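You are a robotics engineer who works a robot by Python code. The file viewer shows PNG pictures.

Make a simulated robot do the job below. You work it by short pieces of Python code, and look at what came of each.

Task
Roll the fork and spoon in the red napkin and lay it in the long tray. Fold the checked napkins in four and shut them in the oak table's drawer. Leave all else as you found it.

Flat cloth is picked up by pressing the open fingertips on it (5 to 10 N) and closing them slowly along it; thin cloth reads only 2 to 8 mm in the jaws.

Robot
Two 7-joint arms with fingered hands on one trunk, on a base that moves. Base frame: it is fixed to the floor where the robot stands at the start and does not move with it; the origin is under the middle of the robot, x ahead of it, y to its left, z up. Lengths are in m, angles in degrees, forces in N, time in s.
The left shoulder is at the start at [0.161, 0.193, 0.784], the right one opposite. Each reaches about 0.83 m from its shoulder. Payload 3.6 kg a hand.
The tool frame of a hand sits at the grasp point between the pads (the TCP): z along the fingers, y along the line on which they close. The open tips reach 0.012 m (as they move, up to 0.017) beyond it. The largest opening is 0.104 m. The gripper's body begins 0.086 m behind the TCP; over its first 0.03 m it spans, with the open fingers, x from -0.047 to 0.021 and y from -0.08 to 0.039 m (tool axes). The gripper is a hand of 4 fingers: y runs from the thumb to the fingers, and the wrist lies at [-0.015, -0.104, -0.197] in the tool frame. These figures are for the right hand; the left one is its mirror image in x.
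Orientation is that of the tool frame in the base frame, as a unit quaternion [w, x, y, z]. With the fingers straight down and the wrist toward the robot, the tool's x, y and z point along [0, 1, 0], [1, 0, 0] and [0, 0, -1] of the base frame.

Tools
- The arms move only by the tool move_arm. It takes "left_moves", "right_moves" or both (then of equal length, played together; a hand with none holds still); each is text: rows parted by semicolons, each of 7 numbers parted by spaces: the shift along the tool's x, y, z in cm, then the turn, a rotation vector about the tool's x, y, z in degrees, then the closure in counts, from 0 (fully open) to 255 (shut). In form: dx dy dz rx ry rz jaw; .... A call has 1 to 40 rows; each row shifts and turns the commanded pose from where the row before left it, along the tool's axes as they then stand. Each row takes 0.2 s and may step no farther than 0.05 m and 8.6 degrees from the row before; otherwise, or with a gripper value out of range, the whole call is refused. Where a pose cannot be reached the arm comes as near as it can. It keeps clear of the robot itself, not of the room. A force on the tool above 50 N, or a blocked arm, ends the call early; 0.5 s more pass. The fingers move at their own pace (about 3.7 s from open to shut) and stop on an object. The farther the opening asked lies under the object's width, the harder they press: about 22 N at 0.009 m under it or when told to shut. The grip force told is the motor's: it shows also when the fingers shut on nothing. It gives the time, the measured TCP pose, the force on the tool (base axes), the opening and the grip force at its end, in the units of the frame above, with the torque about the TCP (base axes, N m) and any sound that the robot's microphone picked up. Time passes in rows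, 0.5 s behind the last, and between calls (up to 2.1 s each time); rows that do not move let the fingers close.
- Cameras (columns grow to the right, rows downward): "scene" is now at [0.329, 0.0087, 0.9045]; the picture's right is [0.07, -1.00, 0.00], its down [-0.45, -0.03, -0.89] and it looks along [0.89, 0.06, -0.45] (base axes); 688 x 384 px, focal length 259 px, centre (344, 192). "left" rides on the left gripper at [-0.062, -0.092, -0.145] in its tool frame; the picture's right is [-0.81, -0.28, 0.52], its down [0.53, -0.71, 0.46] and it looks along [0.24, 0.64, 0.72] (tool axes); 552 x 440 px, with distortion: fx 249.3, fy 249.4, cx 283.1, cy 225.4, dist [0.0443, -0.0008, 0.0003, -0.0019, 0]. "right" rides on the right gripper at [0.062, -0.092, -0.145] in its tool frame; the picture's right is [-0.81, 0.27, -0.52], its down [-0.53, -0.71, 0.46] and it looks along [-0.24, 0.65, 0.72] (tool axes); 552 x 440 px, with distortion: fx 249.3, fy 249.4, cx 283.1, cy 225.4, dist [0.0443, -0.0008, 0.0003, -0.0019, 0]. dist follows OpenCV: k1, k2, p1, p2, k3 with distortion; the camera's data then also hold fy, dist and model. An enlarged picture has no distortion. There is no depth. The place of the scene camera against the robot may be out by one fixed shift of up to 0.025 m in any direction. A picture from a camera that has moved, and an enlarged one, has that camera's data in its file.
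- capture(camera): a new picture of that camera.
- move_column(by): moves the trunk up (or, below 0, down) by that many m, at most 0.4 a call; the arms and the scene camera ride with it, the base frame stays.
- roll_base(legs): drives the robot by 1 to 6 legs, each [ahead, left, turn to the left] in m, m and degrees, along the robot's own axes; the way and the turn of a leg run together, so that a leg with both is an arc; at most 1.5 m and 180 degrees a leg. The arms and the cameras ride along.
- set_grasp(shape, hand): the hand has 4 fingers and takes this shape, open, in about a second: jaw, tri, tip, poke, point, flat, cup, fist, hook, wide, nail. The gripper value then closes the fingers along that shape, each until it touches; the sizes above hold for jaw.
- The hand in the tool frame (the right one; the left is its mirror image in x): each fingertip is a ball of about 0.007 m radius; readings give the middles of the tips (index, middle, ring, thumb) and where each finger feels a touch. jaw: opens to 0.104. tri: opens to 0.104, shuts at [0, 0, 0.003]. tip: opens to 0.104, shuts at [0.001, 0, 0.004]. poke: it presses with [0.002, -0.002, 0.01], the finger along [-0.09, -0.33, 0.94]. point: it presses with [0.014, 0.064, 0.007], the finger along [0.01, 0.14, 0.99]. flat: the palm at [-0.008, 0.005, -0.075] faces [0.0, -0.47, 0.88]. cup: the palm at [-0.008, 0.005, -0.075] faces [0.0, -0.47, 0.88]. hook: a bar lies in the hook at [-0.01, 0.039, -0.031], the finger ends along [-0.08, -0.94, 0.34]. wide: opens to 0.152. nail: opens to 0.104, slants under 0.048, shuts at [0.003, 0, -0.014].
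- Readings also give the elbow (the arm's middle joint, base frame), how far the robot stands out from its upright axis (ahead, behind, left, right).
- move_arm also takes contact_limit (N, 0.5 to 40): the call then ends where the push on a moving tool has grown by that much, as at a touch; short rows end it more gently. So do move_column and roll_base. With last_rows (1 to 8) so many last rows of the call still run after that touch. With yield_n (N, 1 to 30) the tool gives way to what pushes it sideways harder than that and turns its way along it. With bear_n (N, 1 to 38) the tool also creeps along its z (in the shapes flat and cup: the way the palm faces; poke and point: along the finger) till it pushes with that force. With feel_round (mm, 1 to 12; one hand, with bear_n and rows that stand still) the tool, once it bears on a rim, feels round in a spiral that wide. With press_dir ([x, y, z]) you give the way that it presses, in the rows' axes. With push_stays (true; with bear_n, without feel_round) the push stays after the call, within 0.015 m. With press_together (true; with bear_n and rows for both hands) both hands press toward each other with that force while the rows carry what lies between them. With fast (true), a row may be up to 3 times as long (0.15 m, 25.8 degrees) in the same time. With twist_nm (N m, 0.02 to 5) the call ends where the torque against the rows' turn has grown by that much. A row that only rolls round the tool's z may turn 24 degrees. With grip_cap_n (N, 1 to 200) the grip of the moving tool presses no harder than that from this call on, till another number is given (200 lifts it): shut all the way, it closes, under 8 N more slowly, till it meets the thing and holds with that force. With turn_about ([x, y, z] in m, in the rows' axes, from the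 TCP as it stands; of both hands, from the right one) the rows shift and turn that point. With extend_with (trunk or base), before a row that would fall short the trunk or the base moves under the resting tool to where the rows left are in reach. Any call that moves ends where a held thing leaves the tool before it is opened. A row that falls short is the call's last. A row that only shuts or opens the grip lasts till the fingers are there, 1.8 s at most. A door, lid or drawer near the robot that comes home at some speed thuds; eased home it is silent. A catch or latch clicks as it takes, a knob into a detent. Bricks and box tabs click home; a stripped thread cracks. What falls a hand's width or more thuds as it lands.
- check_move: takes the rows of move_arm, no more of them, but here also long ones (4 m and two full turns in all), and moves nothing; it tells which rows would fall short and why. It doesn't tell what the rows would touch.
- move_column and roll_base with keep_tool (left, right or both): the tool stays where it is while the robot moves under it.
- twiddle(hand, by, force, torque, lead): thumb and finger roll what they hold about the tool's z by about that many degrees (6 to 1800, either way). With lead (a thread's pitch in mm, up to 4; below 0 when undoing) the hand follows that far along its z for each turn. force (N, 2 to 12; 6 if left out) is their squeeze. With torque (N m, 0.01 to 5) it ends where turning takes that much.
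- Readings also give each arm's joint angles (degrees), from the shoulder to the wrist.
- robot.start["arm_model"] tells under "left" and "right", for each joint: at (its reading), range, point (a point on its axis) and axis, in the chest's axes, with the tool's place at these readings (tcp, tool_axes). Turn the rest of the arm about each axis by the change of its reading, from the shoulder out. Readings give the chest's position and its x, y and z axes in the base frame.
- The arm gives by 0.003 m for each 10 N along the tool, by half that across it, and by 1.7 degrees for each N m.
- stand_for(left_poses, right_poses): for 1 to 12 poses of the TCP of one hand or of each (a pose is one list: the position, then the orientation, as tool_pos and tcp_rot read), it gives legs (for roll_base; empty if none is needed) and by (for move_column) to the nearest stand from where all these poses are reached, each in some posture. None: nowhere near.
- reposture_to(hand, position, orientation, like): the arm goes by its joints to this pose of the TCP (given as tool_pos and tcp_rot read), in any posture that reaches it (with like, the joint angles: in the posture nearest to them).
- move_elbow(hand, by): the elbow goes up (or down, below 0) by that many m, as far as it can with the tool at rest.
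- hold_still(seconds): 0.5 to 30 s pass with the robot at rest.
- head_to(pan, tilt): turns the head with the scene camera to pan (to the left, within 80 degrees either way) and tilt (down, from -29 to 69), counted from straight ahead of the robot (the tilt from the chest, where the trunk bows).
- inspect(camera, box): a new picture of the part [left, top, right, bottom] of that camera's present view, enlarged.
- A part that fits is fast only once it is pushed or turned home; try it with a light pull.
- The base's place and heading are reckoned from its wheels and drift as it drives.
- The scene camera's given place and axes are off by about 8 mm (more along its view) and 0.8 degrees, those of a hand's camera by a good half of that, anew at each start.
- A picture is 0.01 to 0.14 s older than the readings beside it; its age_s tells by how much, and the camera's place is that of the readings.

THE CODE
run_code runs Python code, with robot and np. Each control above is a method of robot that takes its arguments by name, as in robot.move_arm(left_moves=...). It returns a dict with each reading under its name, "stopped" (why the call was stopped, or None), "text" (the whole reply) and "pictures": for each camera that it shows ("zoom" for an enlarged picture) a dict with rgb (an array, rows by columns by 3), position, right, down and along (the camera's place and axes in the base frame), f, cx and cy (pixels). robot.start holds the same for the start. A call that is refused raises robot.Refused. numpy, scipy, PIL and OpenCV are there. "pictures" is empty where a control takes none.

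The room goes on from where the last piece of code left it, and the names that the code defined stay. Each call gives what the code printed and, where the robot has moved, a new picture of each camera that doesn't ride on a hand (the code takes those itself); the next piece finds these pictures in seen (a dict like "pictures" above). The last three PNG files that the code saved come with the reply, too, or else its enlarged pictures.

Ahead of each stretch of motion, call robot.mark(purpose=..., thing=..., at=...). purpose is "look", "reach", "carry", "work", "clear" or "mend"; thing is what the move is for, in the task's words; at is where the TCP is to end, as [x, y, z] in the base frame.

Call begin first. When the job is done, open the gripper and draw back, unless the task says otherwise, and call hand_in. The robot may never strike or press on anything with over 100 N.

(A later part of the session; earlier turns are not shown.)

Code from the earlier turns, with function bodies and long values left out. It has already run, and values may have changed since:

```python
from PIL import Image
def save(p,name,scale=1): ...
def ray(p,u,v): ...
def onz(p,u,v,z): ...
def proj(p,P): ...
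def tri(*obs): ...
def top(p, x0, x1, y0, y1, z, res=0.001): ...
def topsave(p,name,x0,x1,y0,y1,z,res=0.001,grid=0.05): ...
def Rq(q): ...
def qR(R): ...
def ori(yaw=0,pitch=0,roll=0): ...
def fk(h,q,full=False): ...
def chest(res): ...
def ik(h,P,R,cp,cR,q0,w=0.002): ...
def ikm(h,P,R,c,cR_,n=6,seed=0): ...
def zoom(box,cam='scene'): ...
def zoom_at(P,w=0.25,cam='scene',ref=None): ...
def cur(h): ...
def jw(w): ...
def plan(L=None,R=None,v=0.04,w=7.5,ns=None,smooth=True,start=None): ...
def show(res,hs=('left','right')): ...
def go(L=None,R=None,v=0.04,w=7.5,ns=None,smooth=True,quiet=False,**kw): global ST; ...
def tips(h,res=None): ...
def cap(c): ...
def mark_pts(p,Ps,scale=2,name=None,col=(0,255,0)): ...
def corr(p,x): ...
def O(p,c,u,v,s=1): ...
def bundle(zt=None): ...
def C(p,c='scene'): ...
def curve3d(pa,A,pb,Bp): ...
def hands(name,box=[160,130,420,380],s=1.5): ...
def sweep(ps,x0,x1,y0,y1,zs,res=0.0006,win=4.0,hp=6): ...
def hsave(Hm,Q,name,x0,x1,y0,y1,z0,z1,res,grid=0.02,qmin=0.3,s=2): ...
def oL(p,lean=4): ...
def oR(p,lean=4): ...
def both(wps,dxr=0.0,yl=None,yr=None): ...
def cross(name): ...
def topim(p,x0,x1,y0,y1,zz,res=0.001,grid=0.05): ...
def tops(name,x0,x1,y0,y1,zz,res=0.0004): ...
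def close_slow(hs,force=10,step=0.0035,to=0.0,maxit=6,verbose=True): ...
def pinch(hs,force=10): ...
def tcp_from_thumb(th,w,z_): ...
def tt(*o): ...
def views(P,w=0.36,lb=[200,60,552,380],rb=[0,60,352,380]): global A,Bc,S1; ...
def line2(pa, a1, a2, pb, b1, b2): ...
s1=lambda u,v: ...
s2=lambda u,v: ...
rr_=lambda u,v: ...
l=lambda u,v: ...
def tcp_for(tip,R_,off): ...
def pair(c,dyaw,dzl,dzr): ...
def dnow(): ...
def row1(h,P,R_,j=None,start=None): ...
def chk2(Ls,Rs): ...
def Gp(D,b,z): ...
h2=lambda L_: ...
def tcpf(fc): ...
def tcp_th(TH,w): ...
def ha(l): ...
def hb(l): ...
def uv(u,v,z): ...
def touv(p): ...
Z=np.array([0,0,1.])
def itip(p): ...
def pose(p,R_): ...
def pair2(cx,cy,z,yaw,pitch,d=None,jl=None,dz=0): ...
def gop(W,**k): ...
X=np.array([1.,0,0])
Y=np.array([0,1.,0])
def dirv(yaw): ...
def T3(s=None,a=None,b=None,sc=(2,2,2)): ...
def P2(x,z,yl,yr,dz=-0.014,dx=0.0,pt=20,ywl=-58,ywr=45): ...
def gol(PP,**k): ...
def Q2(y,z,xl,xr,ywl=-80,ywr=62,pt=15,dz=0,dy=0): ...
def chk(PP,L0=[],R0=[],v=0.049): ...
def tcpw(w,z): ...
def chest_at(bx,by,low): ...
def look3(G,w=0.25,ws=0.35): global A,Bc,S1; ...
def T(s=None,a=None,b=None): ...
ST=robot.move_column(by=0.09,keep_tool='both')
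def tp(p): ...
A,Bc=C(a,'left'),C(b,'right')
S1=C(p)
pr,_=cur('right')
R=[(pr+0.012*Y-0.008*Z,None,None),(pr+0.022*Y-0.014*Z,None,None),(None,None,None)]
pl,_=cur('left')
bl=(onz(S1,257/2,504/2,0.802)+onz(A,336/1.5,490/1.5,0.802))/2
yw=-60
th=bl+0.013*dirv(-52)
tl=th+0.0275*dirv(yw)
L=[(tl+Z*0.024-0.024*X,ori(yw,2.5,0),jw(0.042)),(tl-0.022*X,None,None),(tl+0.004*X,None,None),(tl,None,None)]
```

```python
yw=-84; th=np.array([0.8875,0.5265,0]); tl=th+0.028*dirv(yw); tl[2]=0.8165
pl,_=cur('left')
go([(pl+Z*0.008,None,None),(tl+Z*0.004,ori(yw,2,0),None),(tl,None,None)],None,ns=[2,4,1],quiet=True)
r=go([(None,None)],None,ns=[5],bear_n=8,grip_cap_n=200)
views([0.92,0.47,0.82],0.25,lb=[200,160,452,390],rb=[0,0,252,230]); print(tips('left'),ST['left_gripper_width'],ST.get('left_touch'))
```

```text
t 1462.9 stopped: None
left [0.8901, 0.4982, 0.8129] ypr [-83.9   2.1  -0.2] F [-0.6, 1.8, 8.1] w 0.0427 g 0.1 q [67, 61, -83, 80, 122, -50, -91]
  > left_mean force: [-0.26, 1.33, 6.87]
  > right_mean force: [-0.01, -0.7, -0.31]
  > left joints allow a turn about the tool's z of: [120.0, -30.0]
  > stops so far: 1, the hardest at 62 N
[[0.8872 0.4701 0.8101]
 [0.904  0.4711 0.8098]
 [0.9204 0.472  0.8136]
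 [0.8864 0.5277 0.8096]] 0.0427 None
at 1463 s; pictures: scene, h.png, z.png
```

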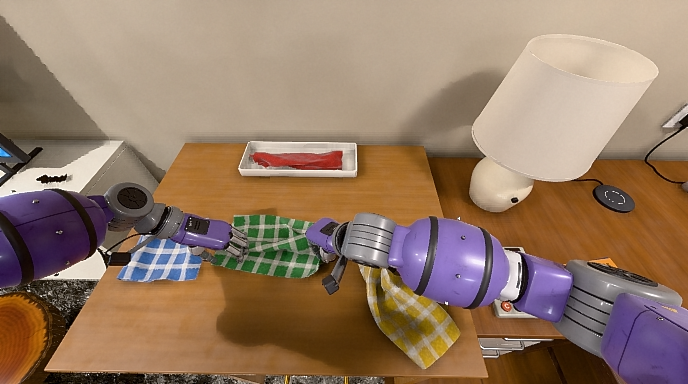

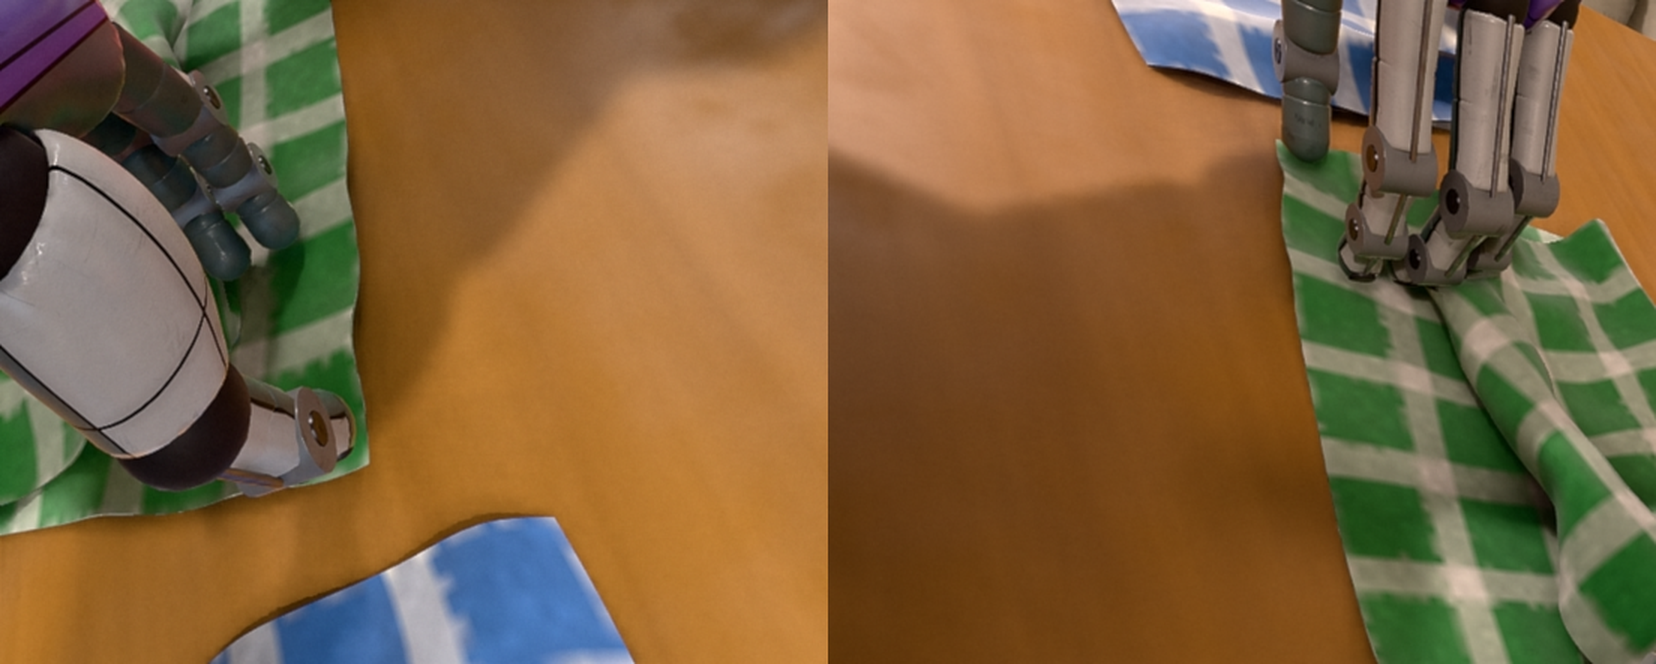

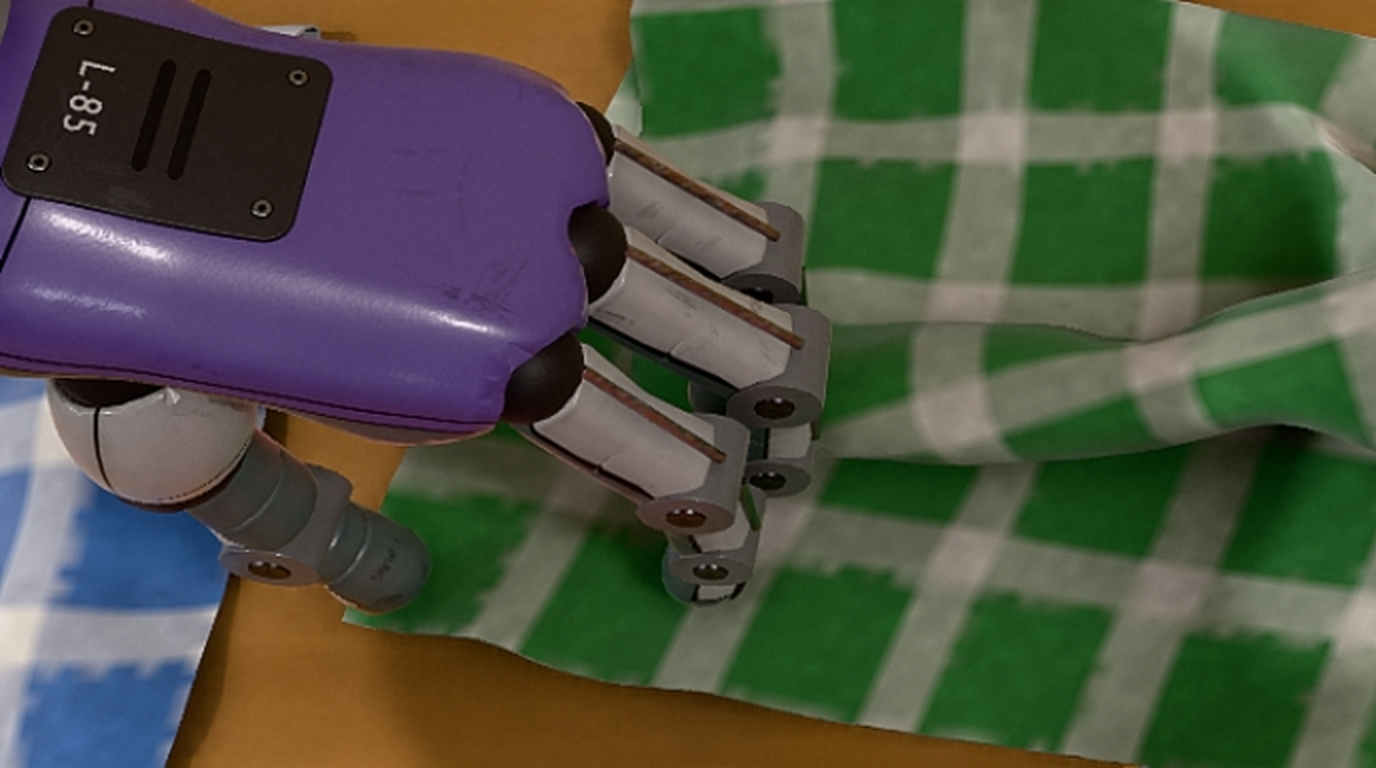

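```python
pr,_=cur('right')
go(None,[(pr+0.018*Y-0.004*Z,None,None)],ns=[3],quiet=True)
pinch(['left'],8)
print(ST['stopped'])
views([0.92,0.47,0.82],0.25,lb=[200,160,452,390],rb=[0,0,252,230])
```

```text
t 1471.2 stopped: None
left [0.8904, 0.4962, 0.8109] ypr [-84.    2.4  -0.1] F [-0.7, 0.1, 9.7] w 0.0059 g 22.0 q [66, 61, -83, 80, 122, -50, -91]
  > left_mean force: [0.66, -0.2, 8.76]
  > right_mean force: [-0.09, -0.77, -0.05]
  > left joints allow a turn about the tool's z of: [120.0, -30.0]
  > stops so far: 1, the hardest at 62 N
[[-0.0062, 0.0093, 0.0031], [0.0109, 0.0087, 0.0032], [0.0279, 0.007, -0.0001], [-0.0013, -0.003, 0.0008]]
None
at 1471 s; pictures: scene, h.png, z.png
```

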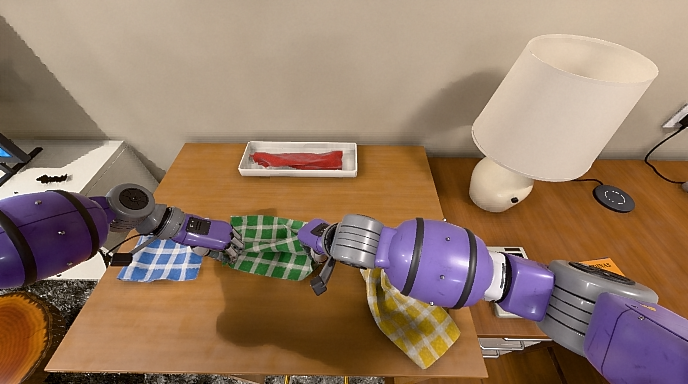

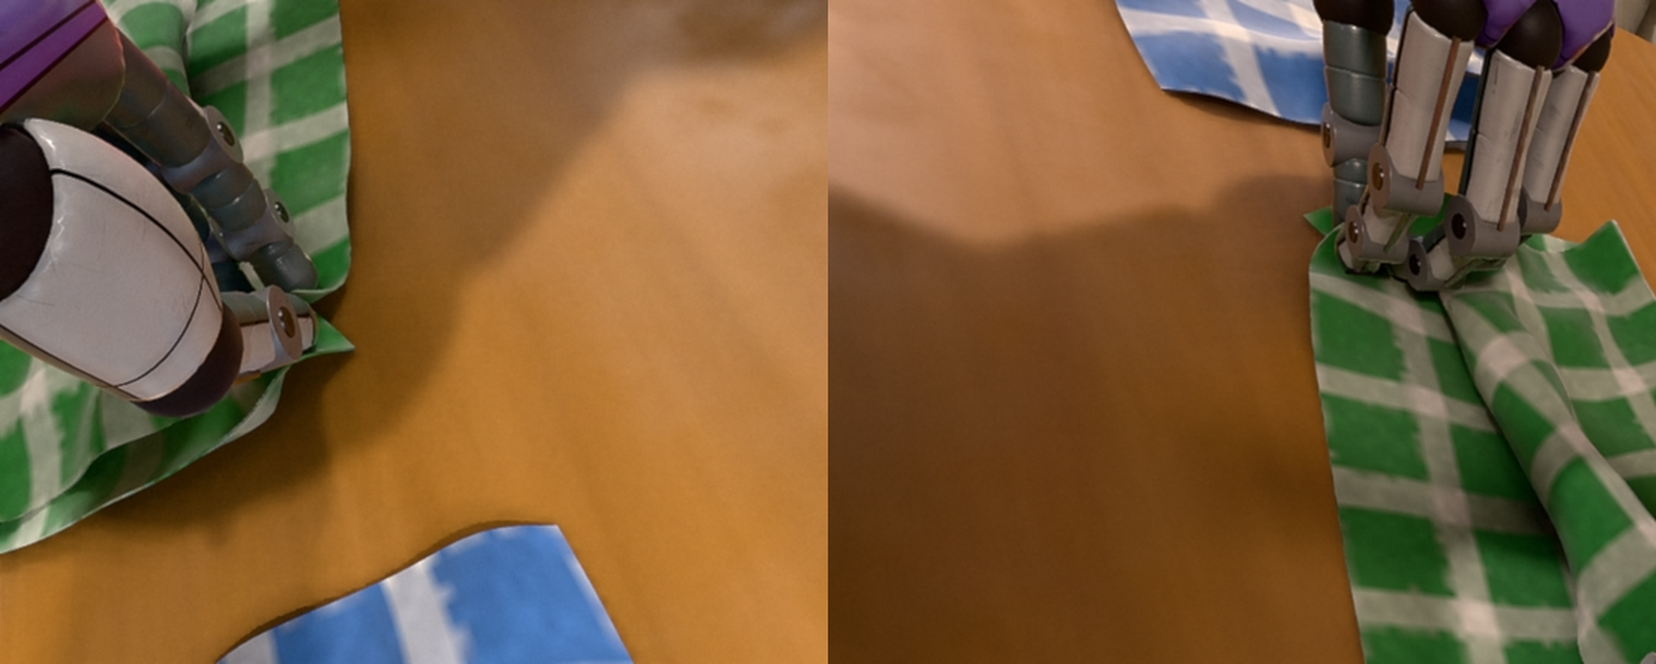

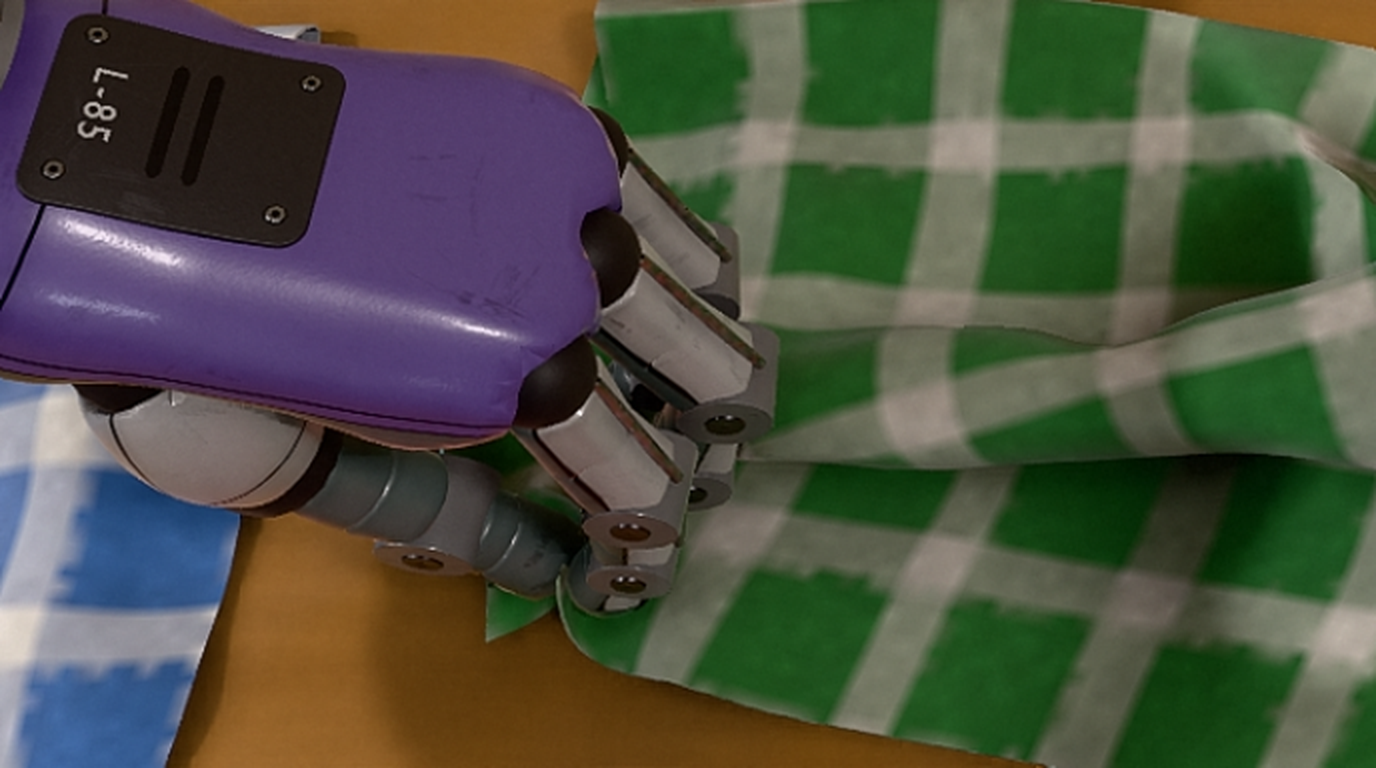

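```python
robot.mark(purpose='mend',thing='green checked napkin',at=[0.865,0.49,1.14])
pl,_=cur('left'); pr,_=cur('right')
go([(pl+Z*0.011,None)],None,ns=[4],grip_cap_n=20,quiet=True)
L=[([0.89,0.494,0.86],ori(-82,4,0),None),([0.885,0.49,0.98],ori(-75,12,0),None),([0.865,0.488,1.14],ori(-66,20,0),None)]
R=[([0.886,0.283,0.862],ori(44,4,0),None),([0.885,0.27,0.98],ori(45,12,0),None),([0.865,0.262,1.14],ori(46,20,0),None)]
m,e,n=plan(L,R,ns=[4,6,8]); t=robot.check_move(**m)['text']; print(t[:500])
def hangview(yc):
    global S1,A,Bc
    p=zoom_at([0.87,yc,0.98],0.62); save(p,'z.png',2); S1=C(p)
    a=cap('left'); b=cap('right'); A,Bc=C(a,'left'),C(b,'right')
    im=Image.fromarray(np.hstack([a['rgb'],b['rgb']]).astype('uint8')); im.resize((int(im.width*1.5),int(im.height*1.5)),Image.LANCZOS).save('h.png')
if t.startswith('every'):
    go(L,R,ns=[4,6,8]); hangview(0.38)
```

```text
every row is in reach
left fingertips at the last pose, as now bent (base frame): [[0.864, 0.476, 1.139], [0.879, 0.483, 1.14], [0.893, 0.495, 1.142], [0.863, 0.489, 1.138]]
right fingertips at the last pose, as now bent (base frame): [[0.869, 0.273, 1.139], [0.878, 0.26, 1.139], [0.888, 0.245, 1.141], [0.864, 0.261, 1.138]]
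t 1476.8 stopped: None
left [0.8646, 0.487, 1.1396] ypr [-66.3  20.   -0.1] F [0.4, 0.6, 0.1] w 0.0027 g 19.8 q [80, 93, -61, 115, 138, -54, -58]
right [0.8651, 0.2619, 1.1393] ypr [45.9 19.9  0.1] F [0.0, -0.9, -0.3] w 0.0032 g 19.9 q [78, 34, -56, 140, 44, -79, 45]
  > left joints allow a turn about the tool's z of: [150.0, -180.0]
  > right joints allow a turn about the tool's z of: [40.0, -230.0]
  > stops so far: 1, the hardest at 62 N
at 1478 s; pictures: scene, z.png, h.png
```

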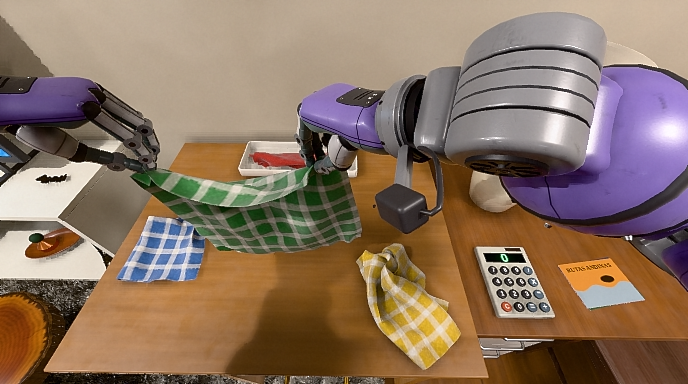

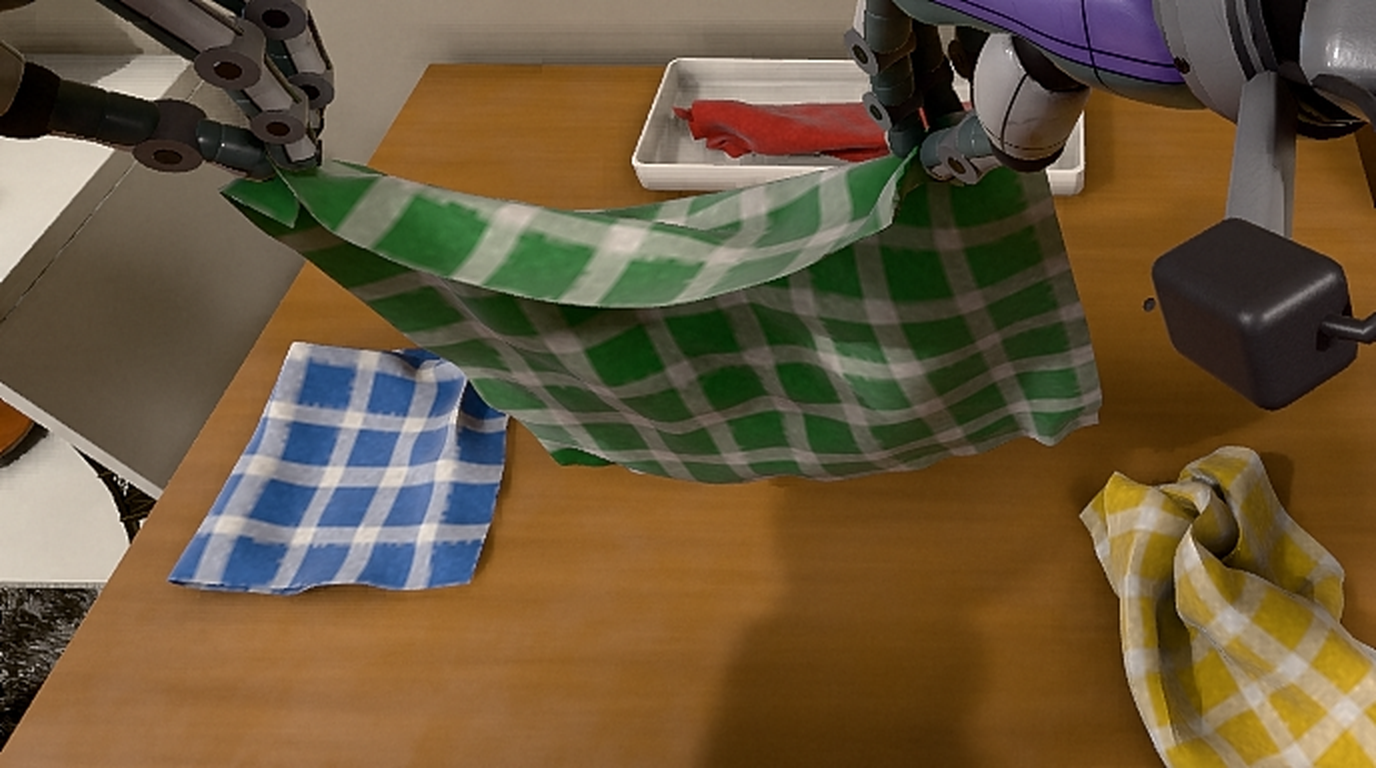

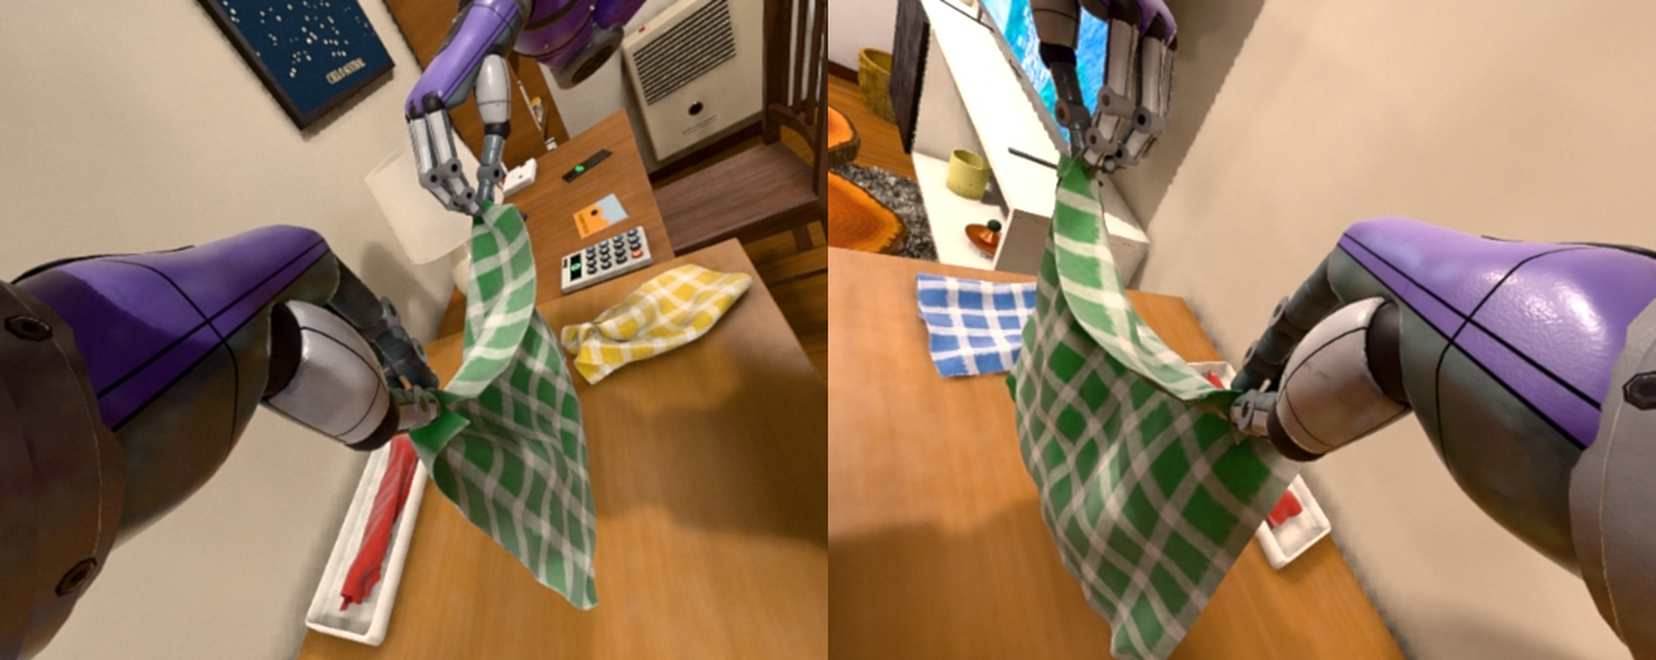

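```python
print('LB',T((556,462),(596,604)),T((556,462),(585,610)),T((556,462),None,(1008,385)))
print('RB',T((1098,422),(548,335)),T((1098,422),None,(1150,660)))
a=zoom([280,190,460,430],'left'); b=zoom([100,200,300,440],'right'); A,Bc=C(a,'left'),C(b,'right')
H=min(a['rgb'].shape[0],b['rgb'].shape[0])
im=Image.fromarray(np.hstack([a['rgb'][:H],b['rgb'][:H]]).astype('uint8')); im.resize((int(im.width*1.5),int(im.height*1.5)),Image.LANCZOS).save('h.png')
p=zoom_at([0.88,0.37,0.88],0.4); save(p,'z.png',2); S1=C(p)
```

```text
LB ([0.8797, 0.4896, 0.882], [0.0027, 0.0027]) ([0.8875, 0.4936, 0.8747], [0.0008, 0.0008]) ([0.886, 0.4947, 0.8663], [0.0048, 0.0048])
RB ([0.9021, 0.1939, 0.9078], [0.0071, 0.0071]) ([0.9206, 0.1954, 0.8697], [0.0056, 0.0056])
at 1481 s; pictures: h.png, z.png
```

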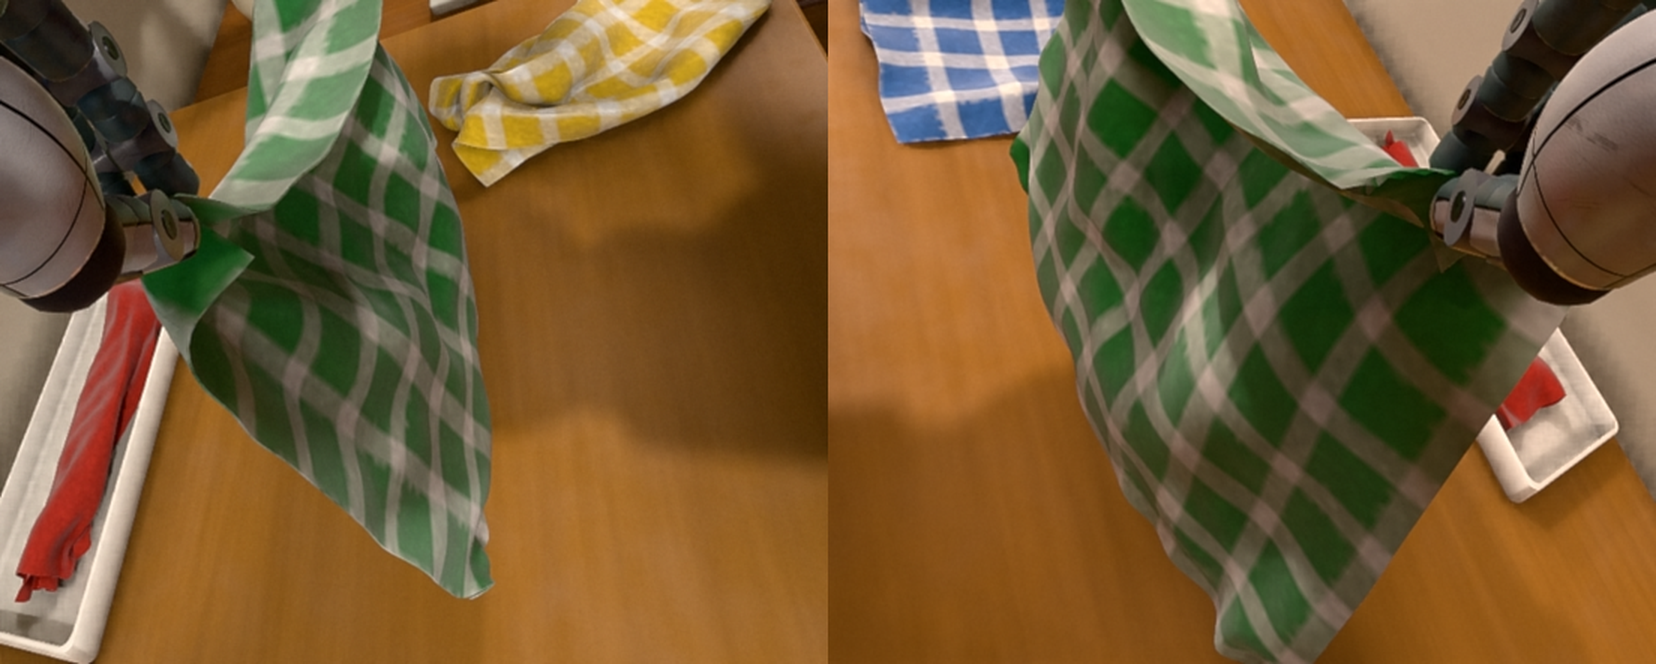

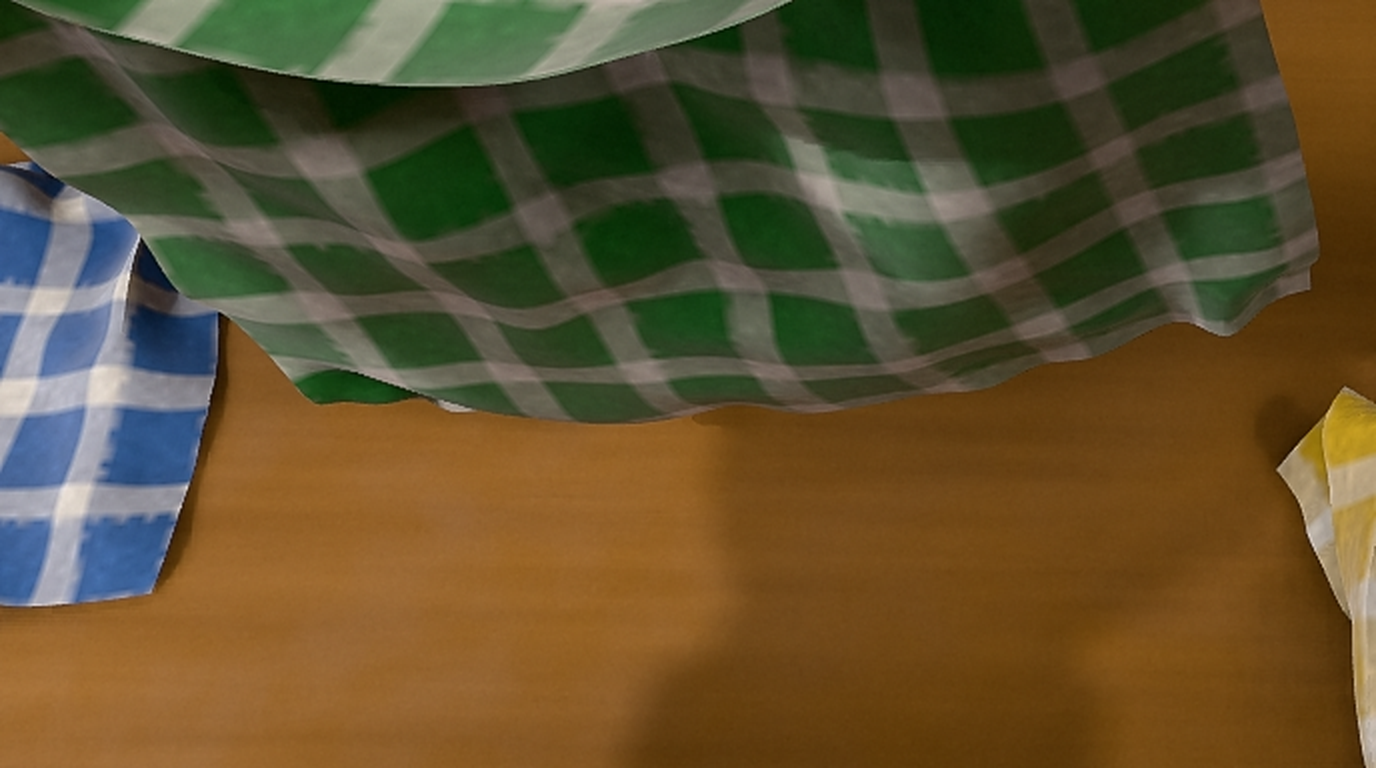

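```python
robot.mark(purpose='work',thing='green checked napkin',at=[0.852,0.5,1.10])
yl,yr=0.499,0.256
k=dict(yl=yl,yr=yr,dz=-0.016,ywl=-64,ywr=48)
gol([P2(0.852,1.102,**k)],ns=[6])
hangview(0.38)
```

```text
t 1482.5 stopped: None
left [0.8523, 0.4995, 1.102] ypr [-63.9  20.   -0.1] F [0.5, 0.3, 0.0] w 0.0027 g 19.8 q [77, 97, -66, 117, 141, -48, -66]
right [0.8522, 0.2558, 1.0864] ypr [48. 20.  0.] F [0.1, -0.6, -0.2] w 0.0032 g 19.8 q [69, 38, -60, 142, 36, -72, 42]
  > left joints allow a turn about the tool's z of: [160.0, -30.0]
  > right joints allow a turn about the tool's z of: [10.0, -240.0]
  > stops so far: 1, the hardest at 62 N
at 1483 s; pictures: scene, z.png, h.png
```

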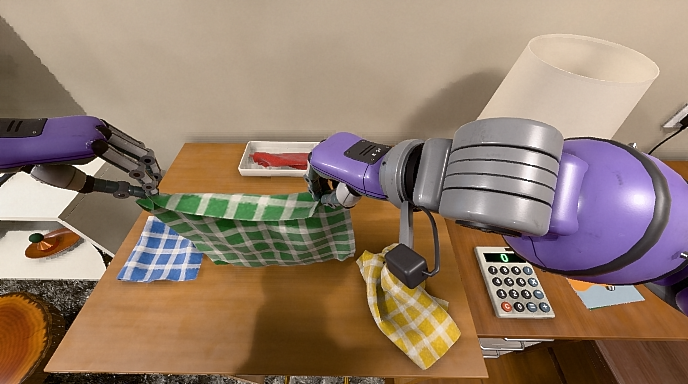

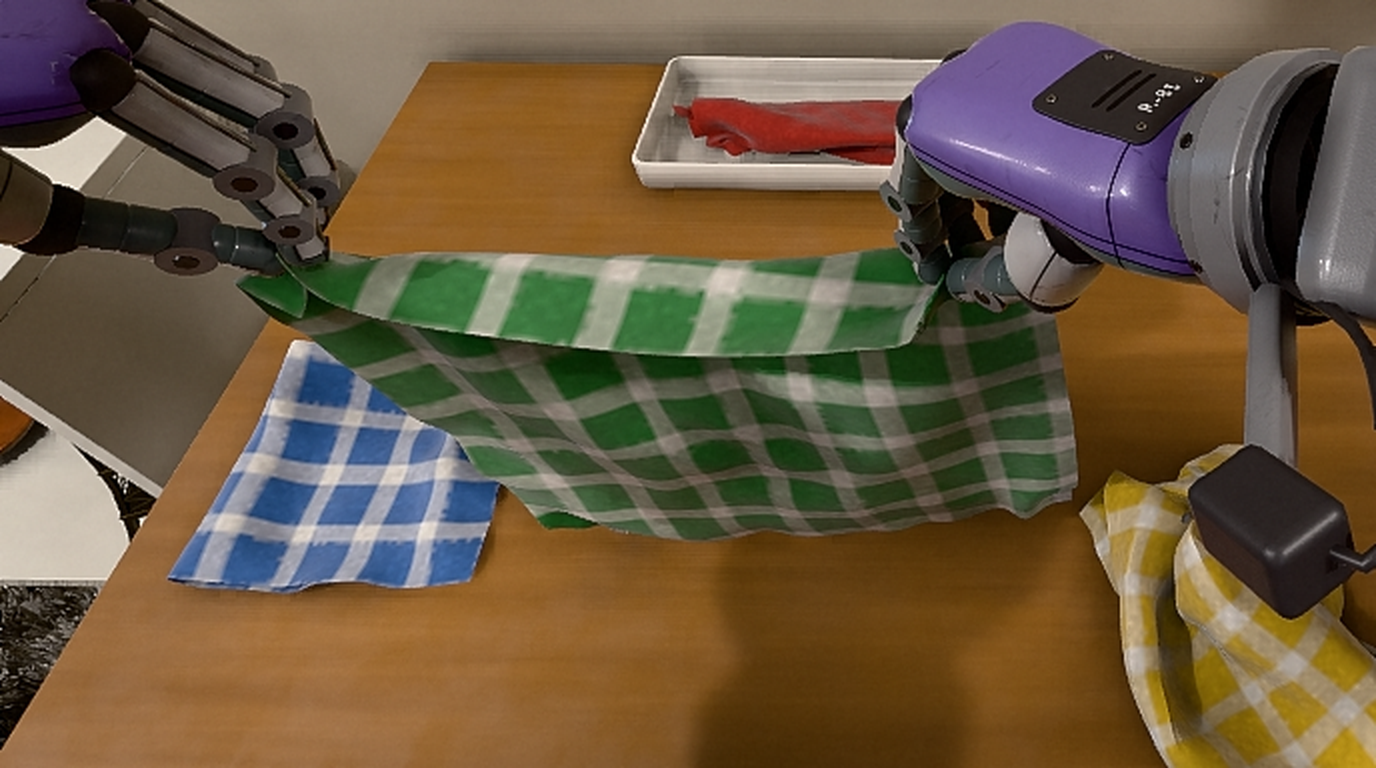

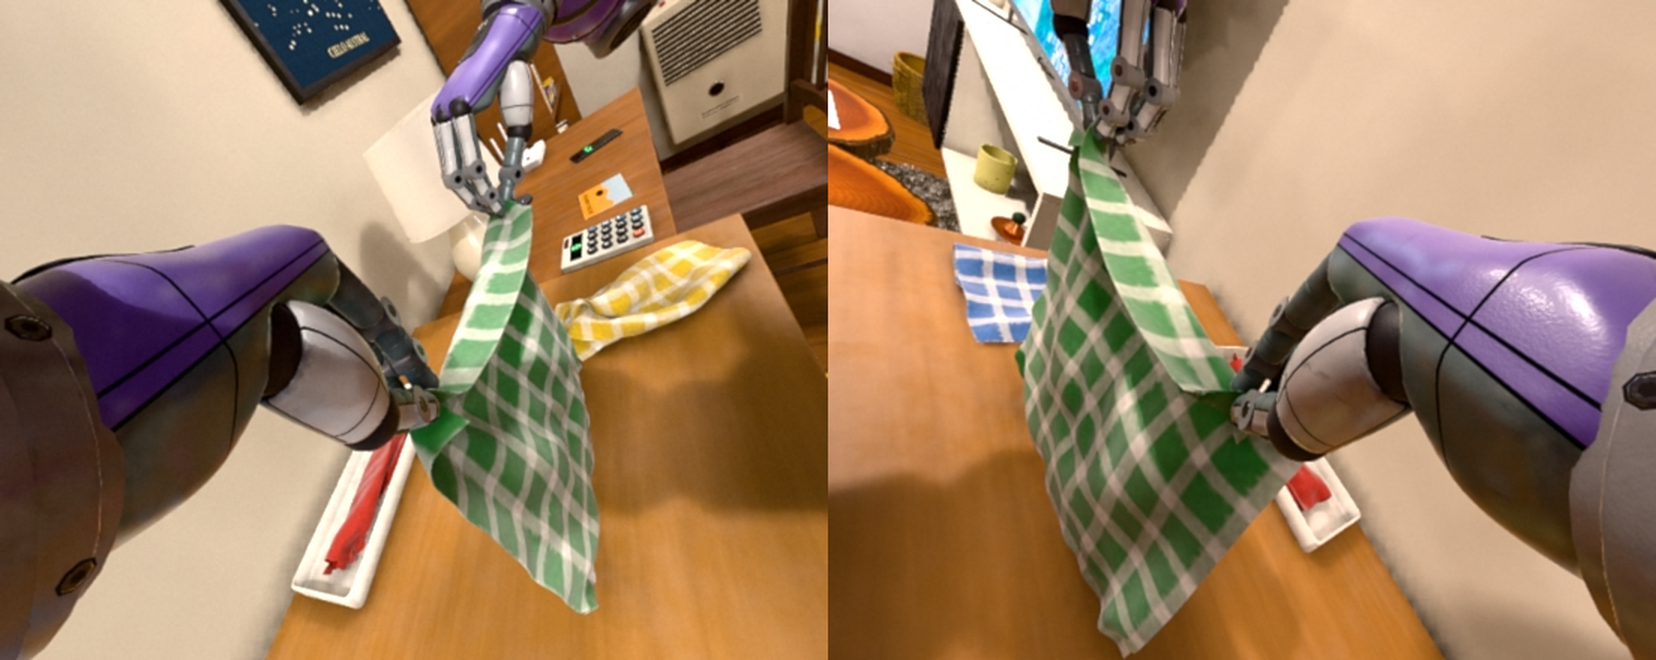

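```python
robot.mark(purpose='work',thing='green checked napkin',at=[1.0,0.503,0.98])
yl,yr=0.504,0.254
k=dict(yl=yl,yr=yr,dz=-0.016,ywl=-62,ywr=48)
gol([P2(0.855,1.078,**k),P2(0.885,1.064,**k),P2(0.93,1.042,**k),P2(0.985,1.0,**k)],ns=[4,5,6,5])
views([0.92,0.375,0.85],0.55)
```

```text
t 1488.5 stopped: None
left [0.9853, 0.5054, 1.0001] ypr [-61.8  20.    0.3] F [0.2, -0.4, 0.2] w 0.0027 g 19.9 q [77, 70, -73, 85, 137, -48, -75]
right [0.985, 0.2548, 0.9831] ypr [48.  19.9  0.1] F [0.1, 0.5, -0.2] w 0.0031 g 20.7 q [66, 35, -65, 108, 40, -44, 23]
  > left joints allow a turn about the tool's z of: [120.0, -30.0]
  > right joints allow a turn about the tool's z of: [110.0, -190.0]
  > stops so far: 1, the hardest at 62 N
at 1489 s; pictures: scene, h.png, z.png
```

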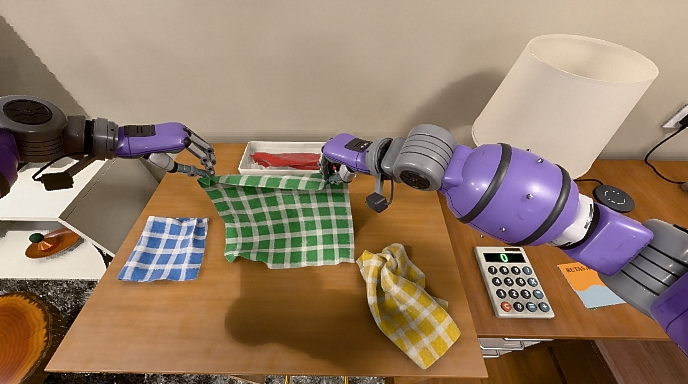

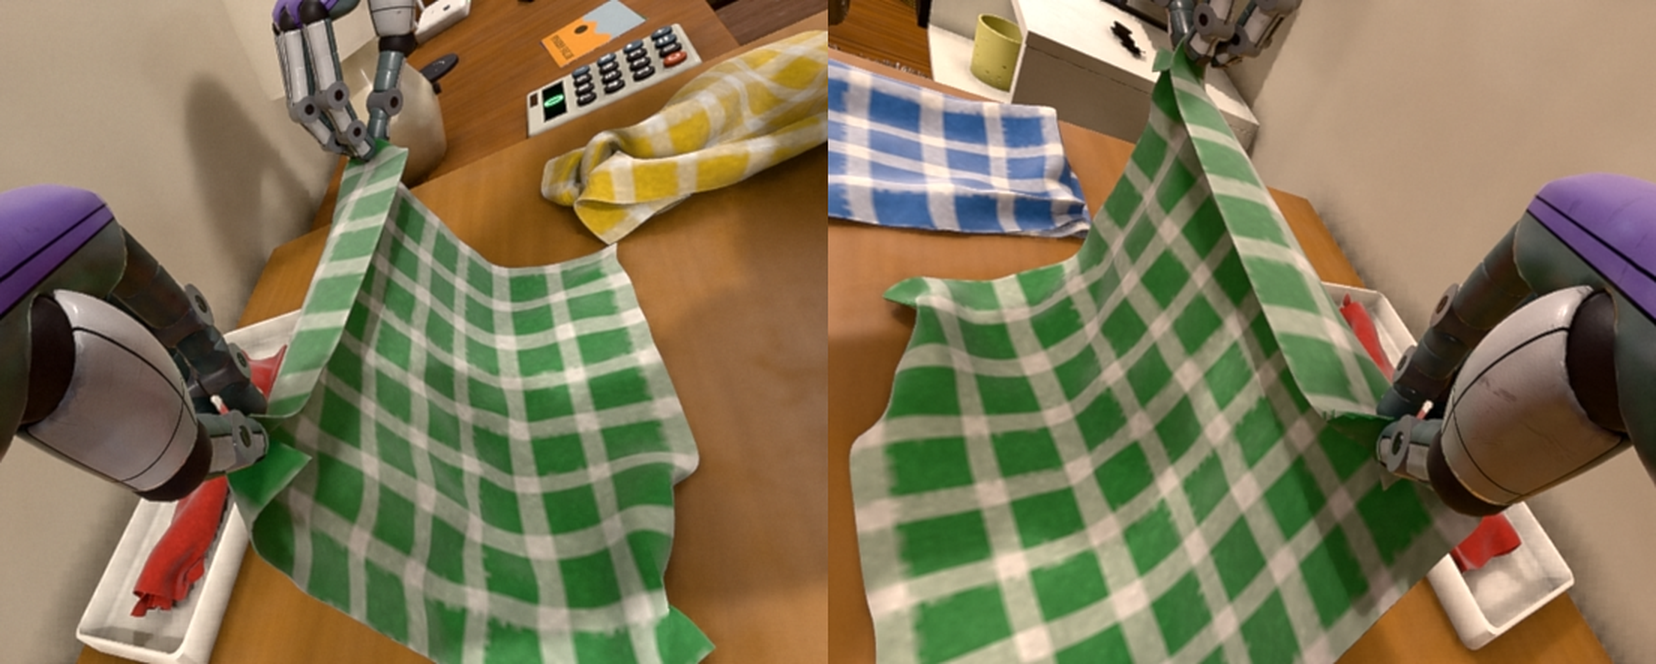

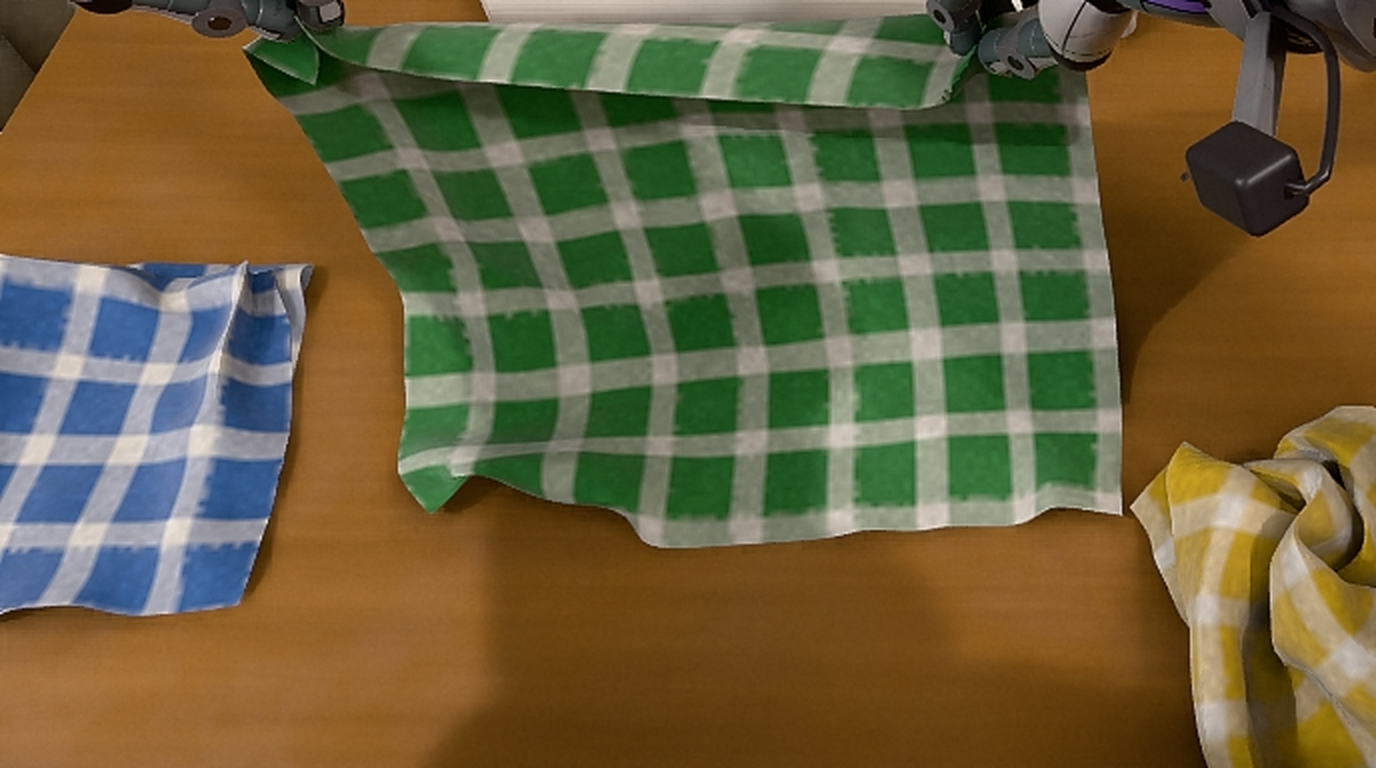

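```python
robot.mark(purpose='mend',thing='green checked napkin',at=[0.805,0.512,0.822])
yl,yr=0.511,0.265
k=dict(yl=yl,yr=yr,dz=-0.028,ywl=-60,ywr=46)
PP=[P2(1.0,1.07,**k),P2(1.025,1.118,**k),P2(1.03,1.088,**k),P2(1.0,1.05,**k),
    P2(0.93,0.985,yl,yr,dz=-0.02,dx=0.01,pt=16,ywl=-64,ywr=46),P2(0.86,0.91,yl,yr,dz=-0.012,dx=0.018,pt=10,ywl=-70,ywr=46),P2(0.81,0.842,yl,yr,dz=-0.003,dx=0.024,pt=4,ywl=-76,ywr=46)]
print(chk(PP))
gol(PP,ns=[4,4,4,4,5,5,5])
views([0.94,0.38,0.81],0.6,lb=[160,20,512,340],rb=[40,20,392,340])
```

```text
every row is in reach
t 1495.3 stopped: None
left [0.8098, 0.5112, 0.8432] ypr [-76.1   3.8  -0.1] F [0.5, -1.2, 0.5] w 0.0025 g 19.9 q [63, 79, -87, 103, 124, -36, -86]
right [0.834, 0.2644, 0.838] ypr [46.3  4.2 -0.3] F [-0.1, 1.1, -0.2] w 0.0022 g 20.3 q [49, 32, -76, 116, 15, -58, 37]
  > left joints allow a turn about the tool's z of: [160.0, -20.0]
  > right joints allow a turn about the tool's z of: [100.0, -220.0]
  > stops so far: 1, the hardest at 62 N
at 1495 s; pictures: scene, h.png, z.png
```

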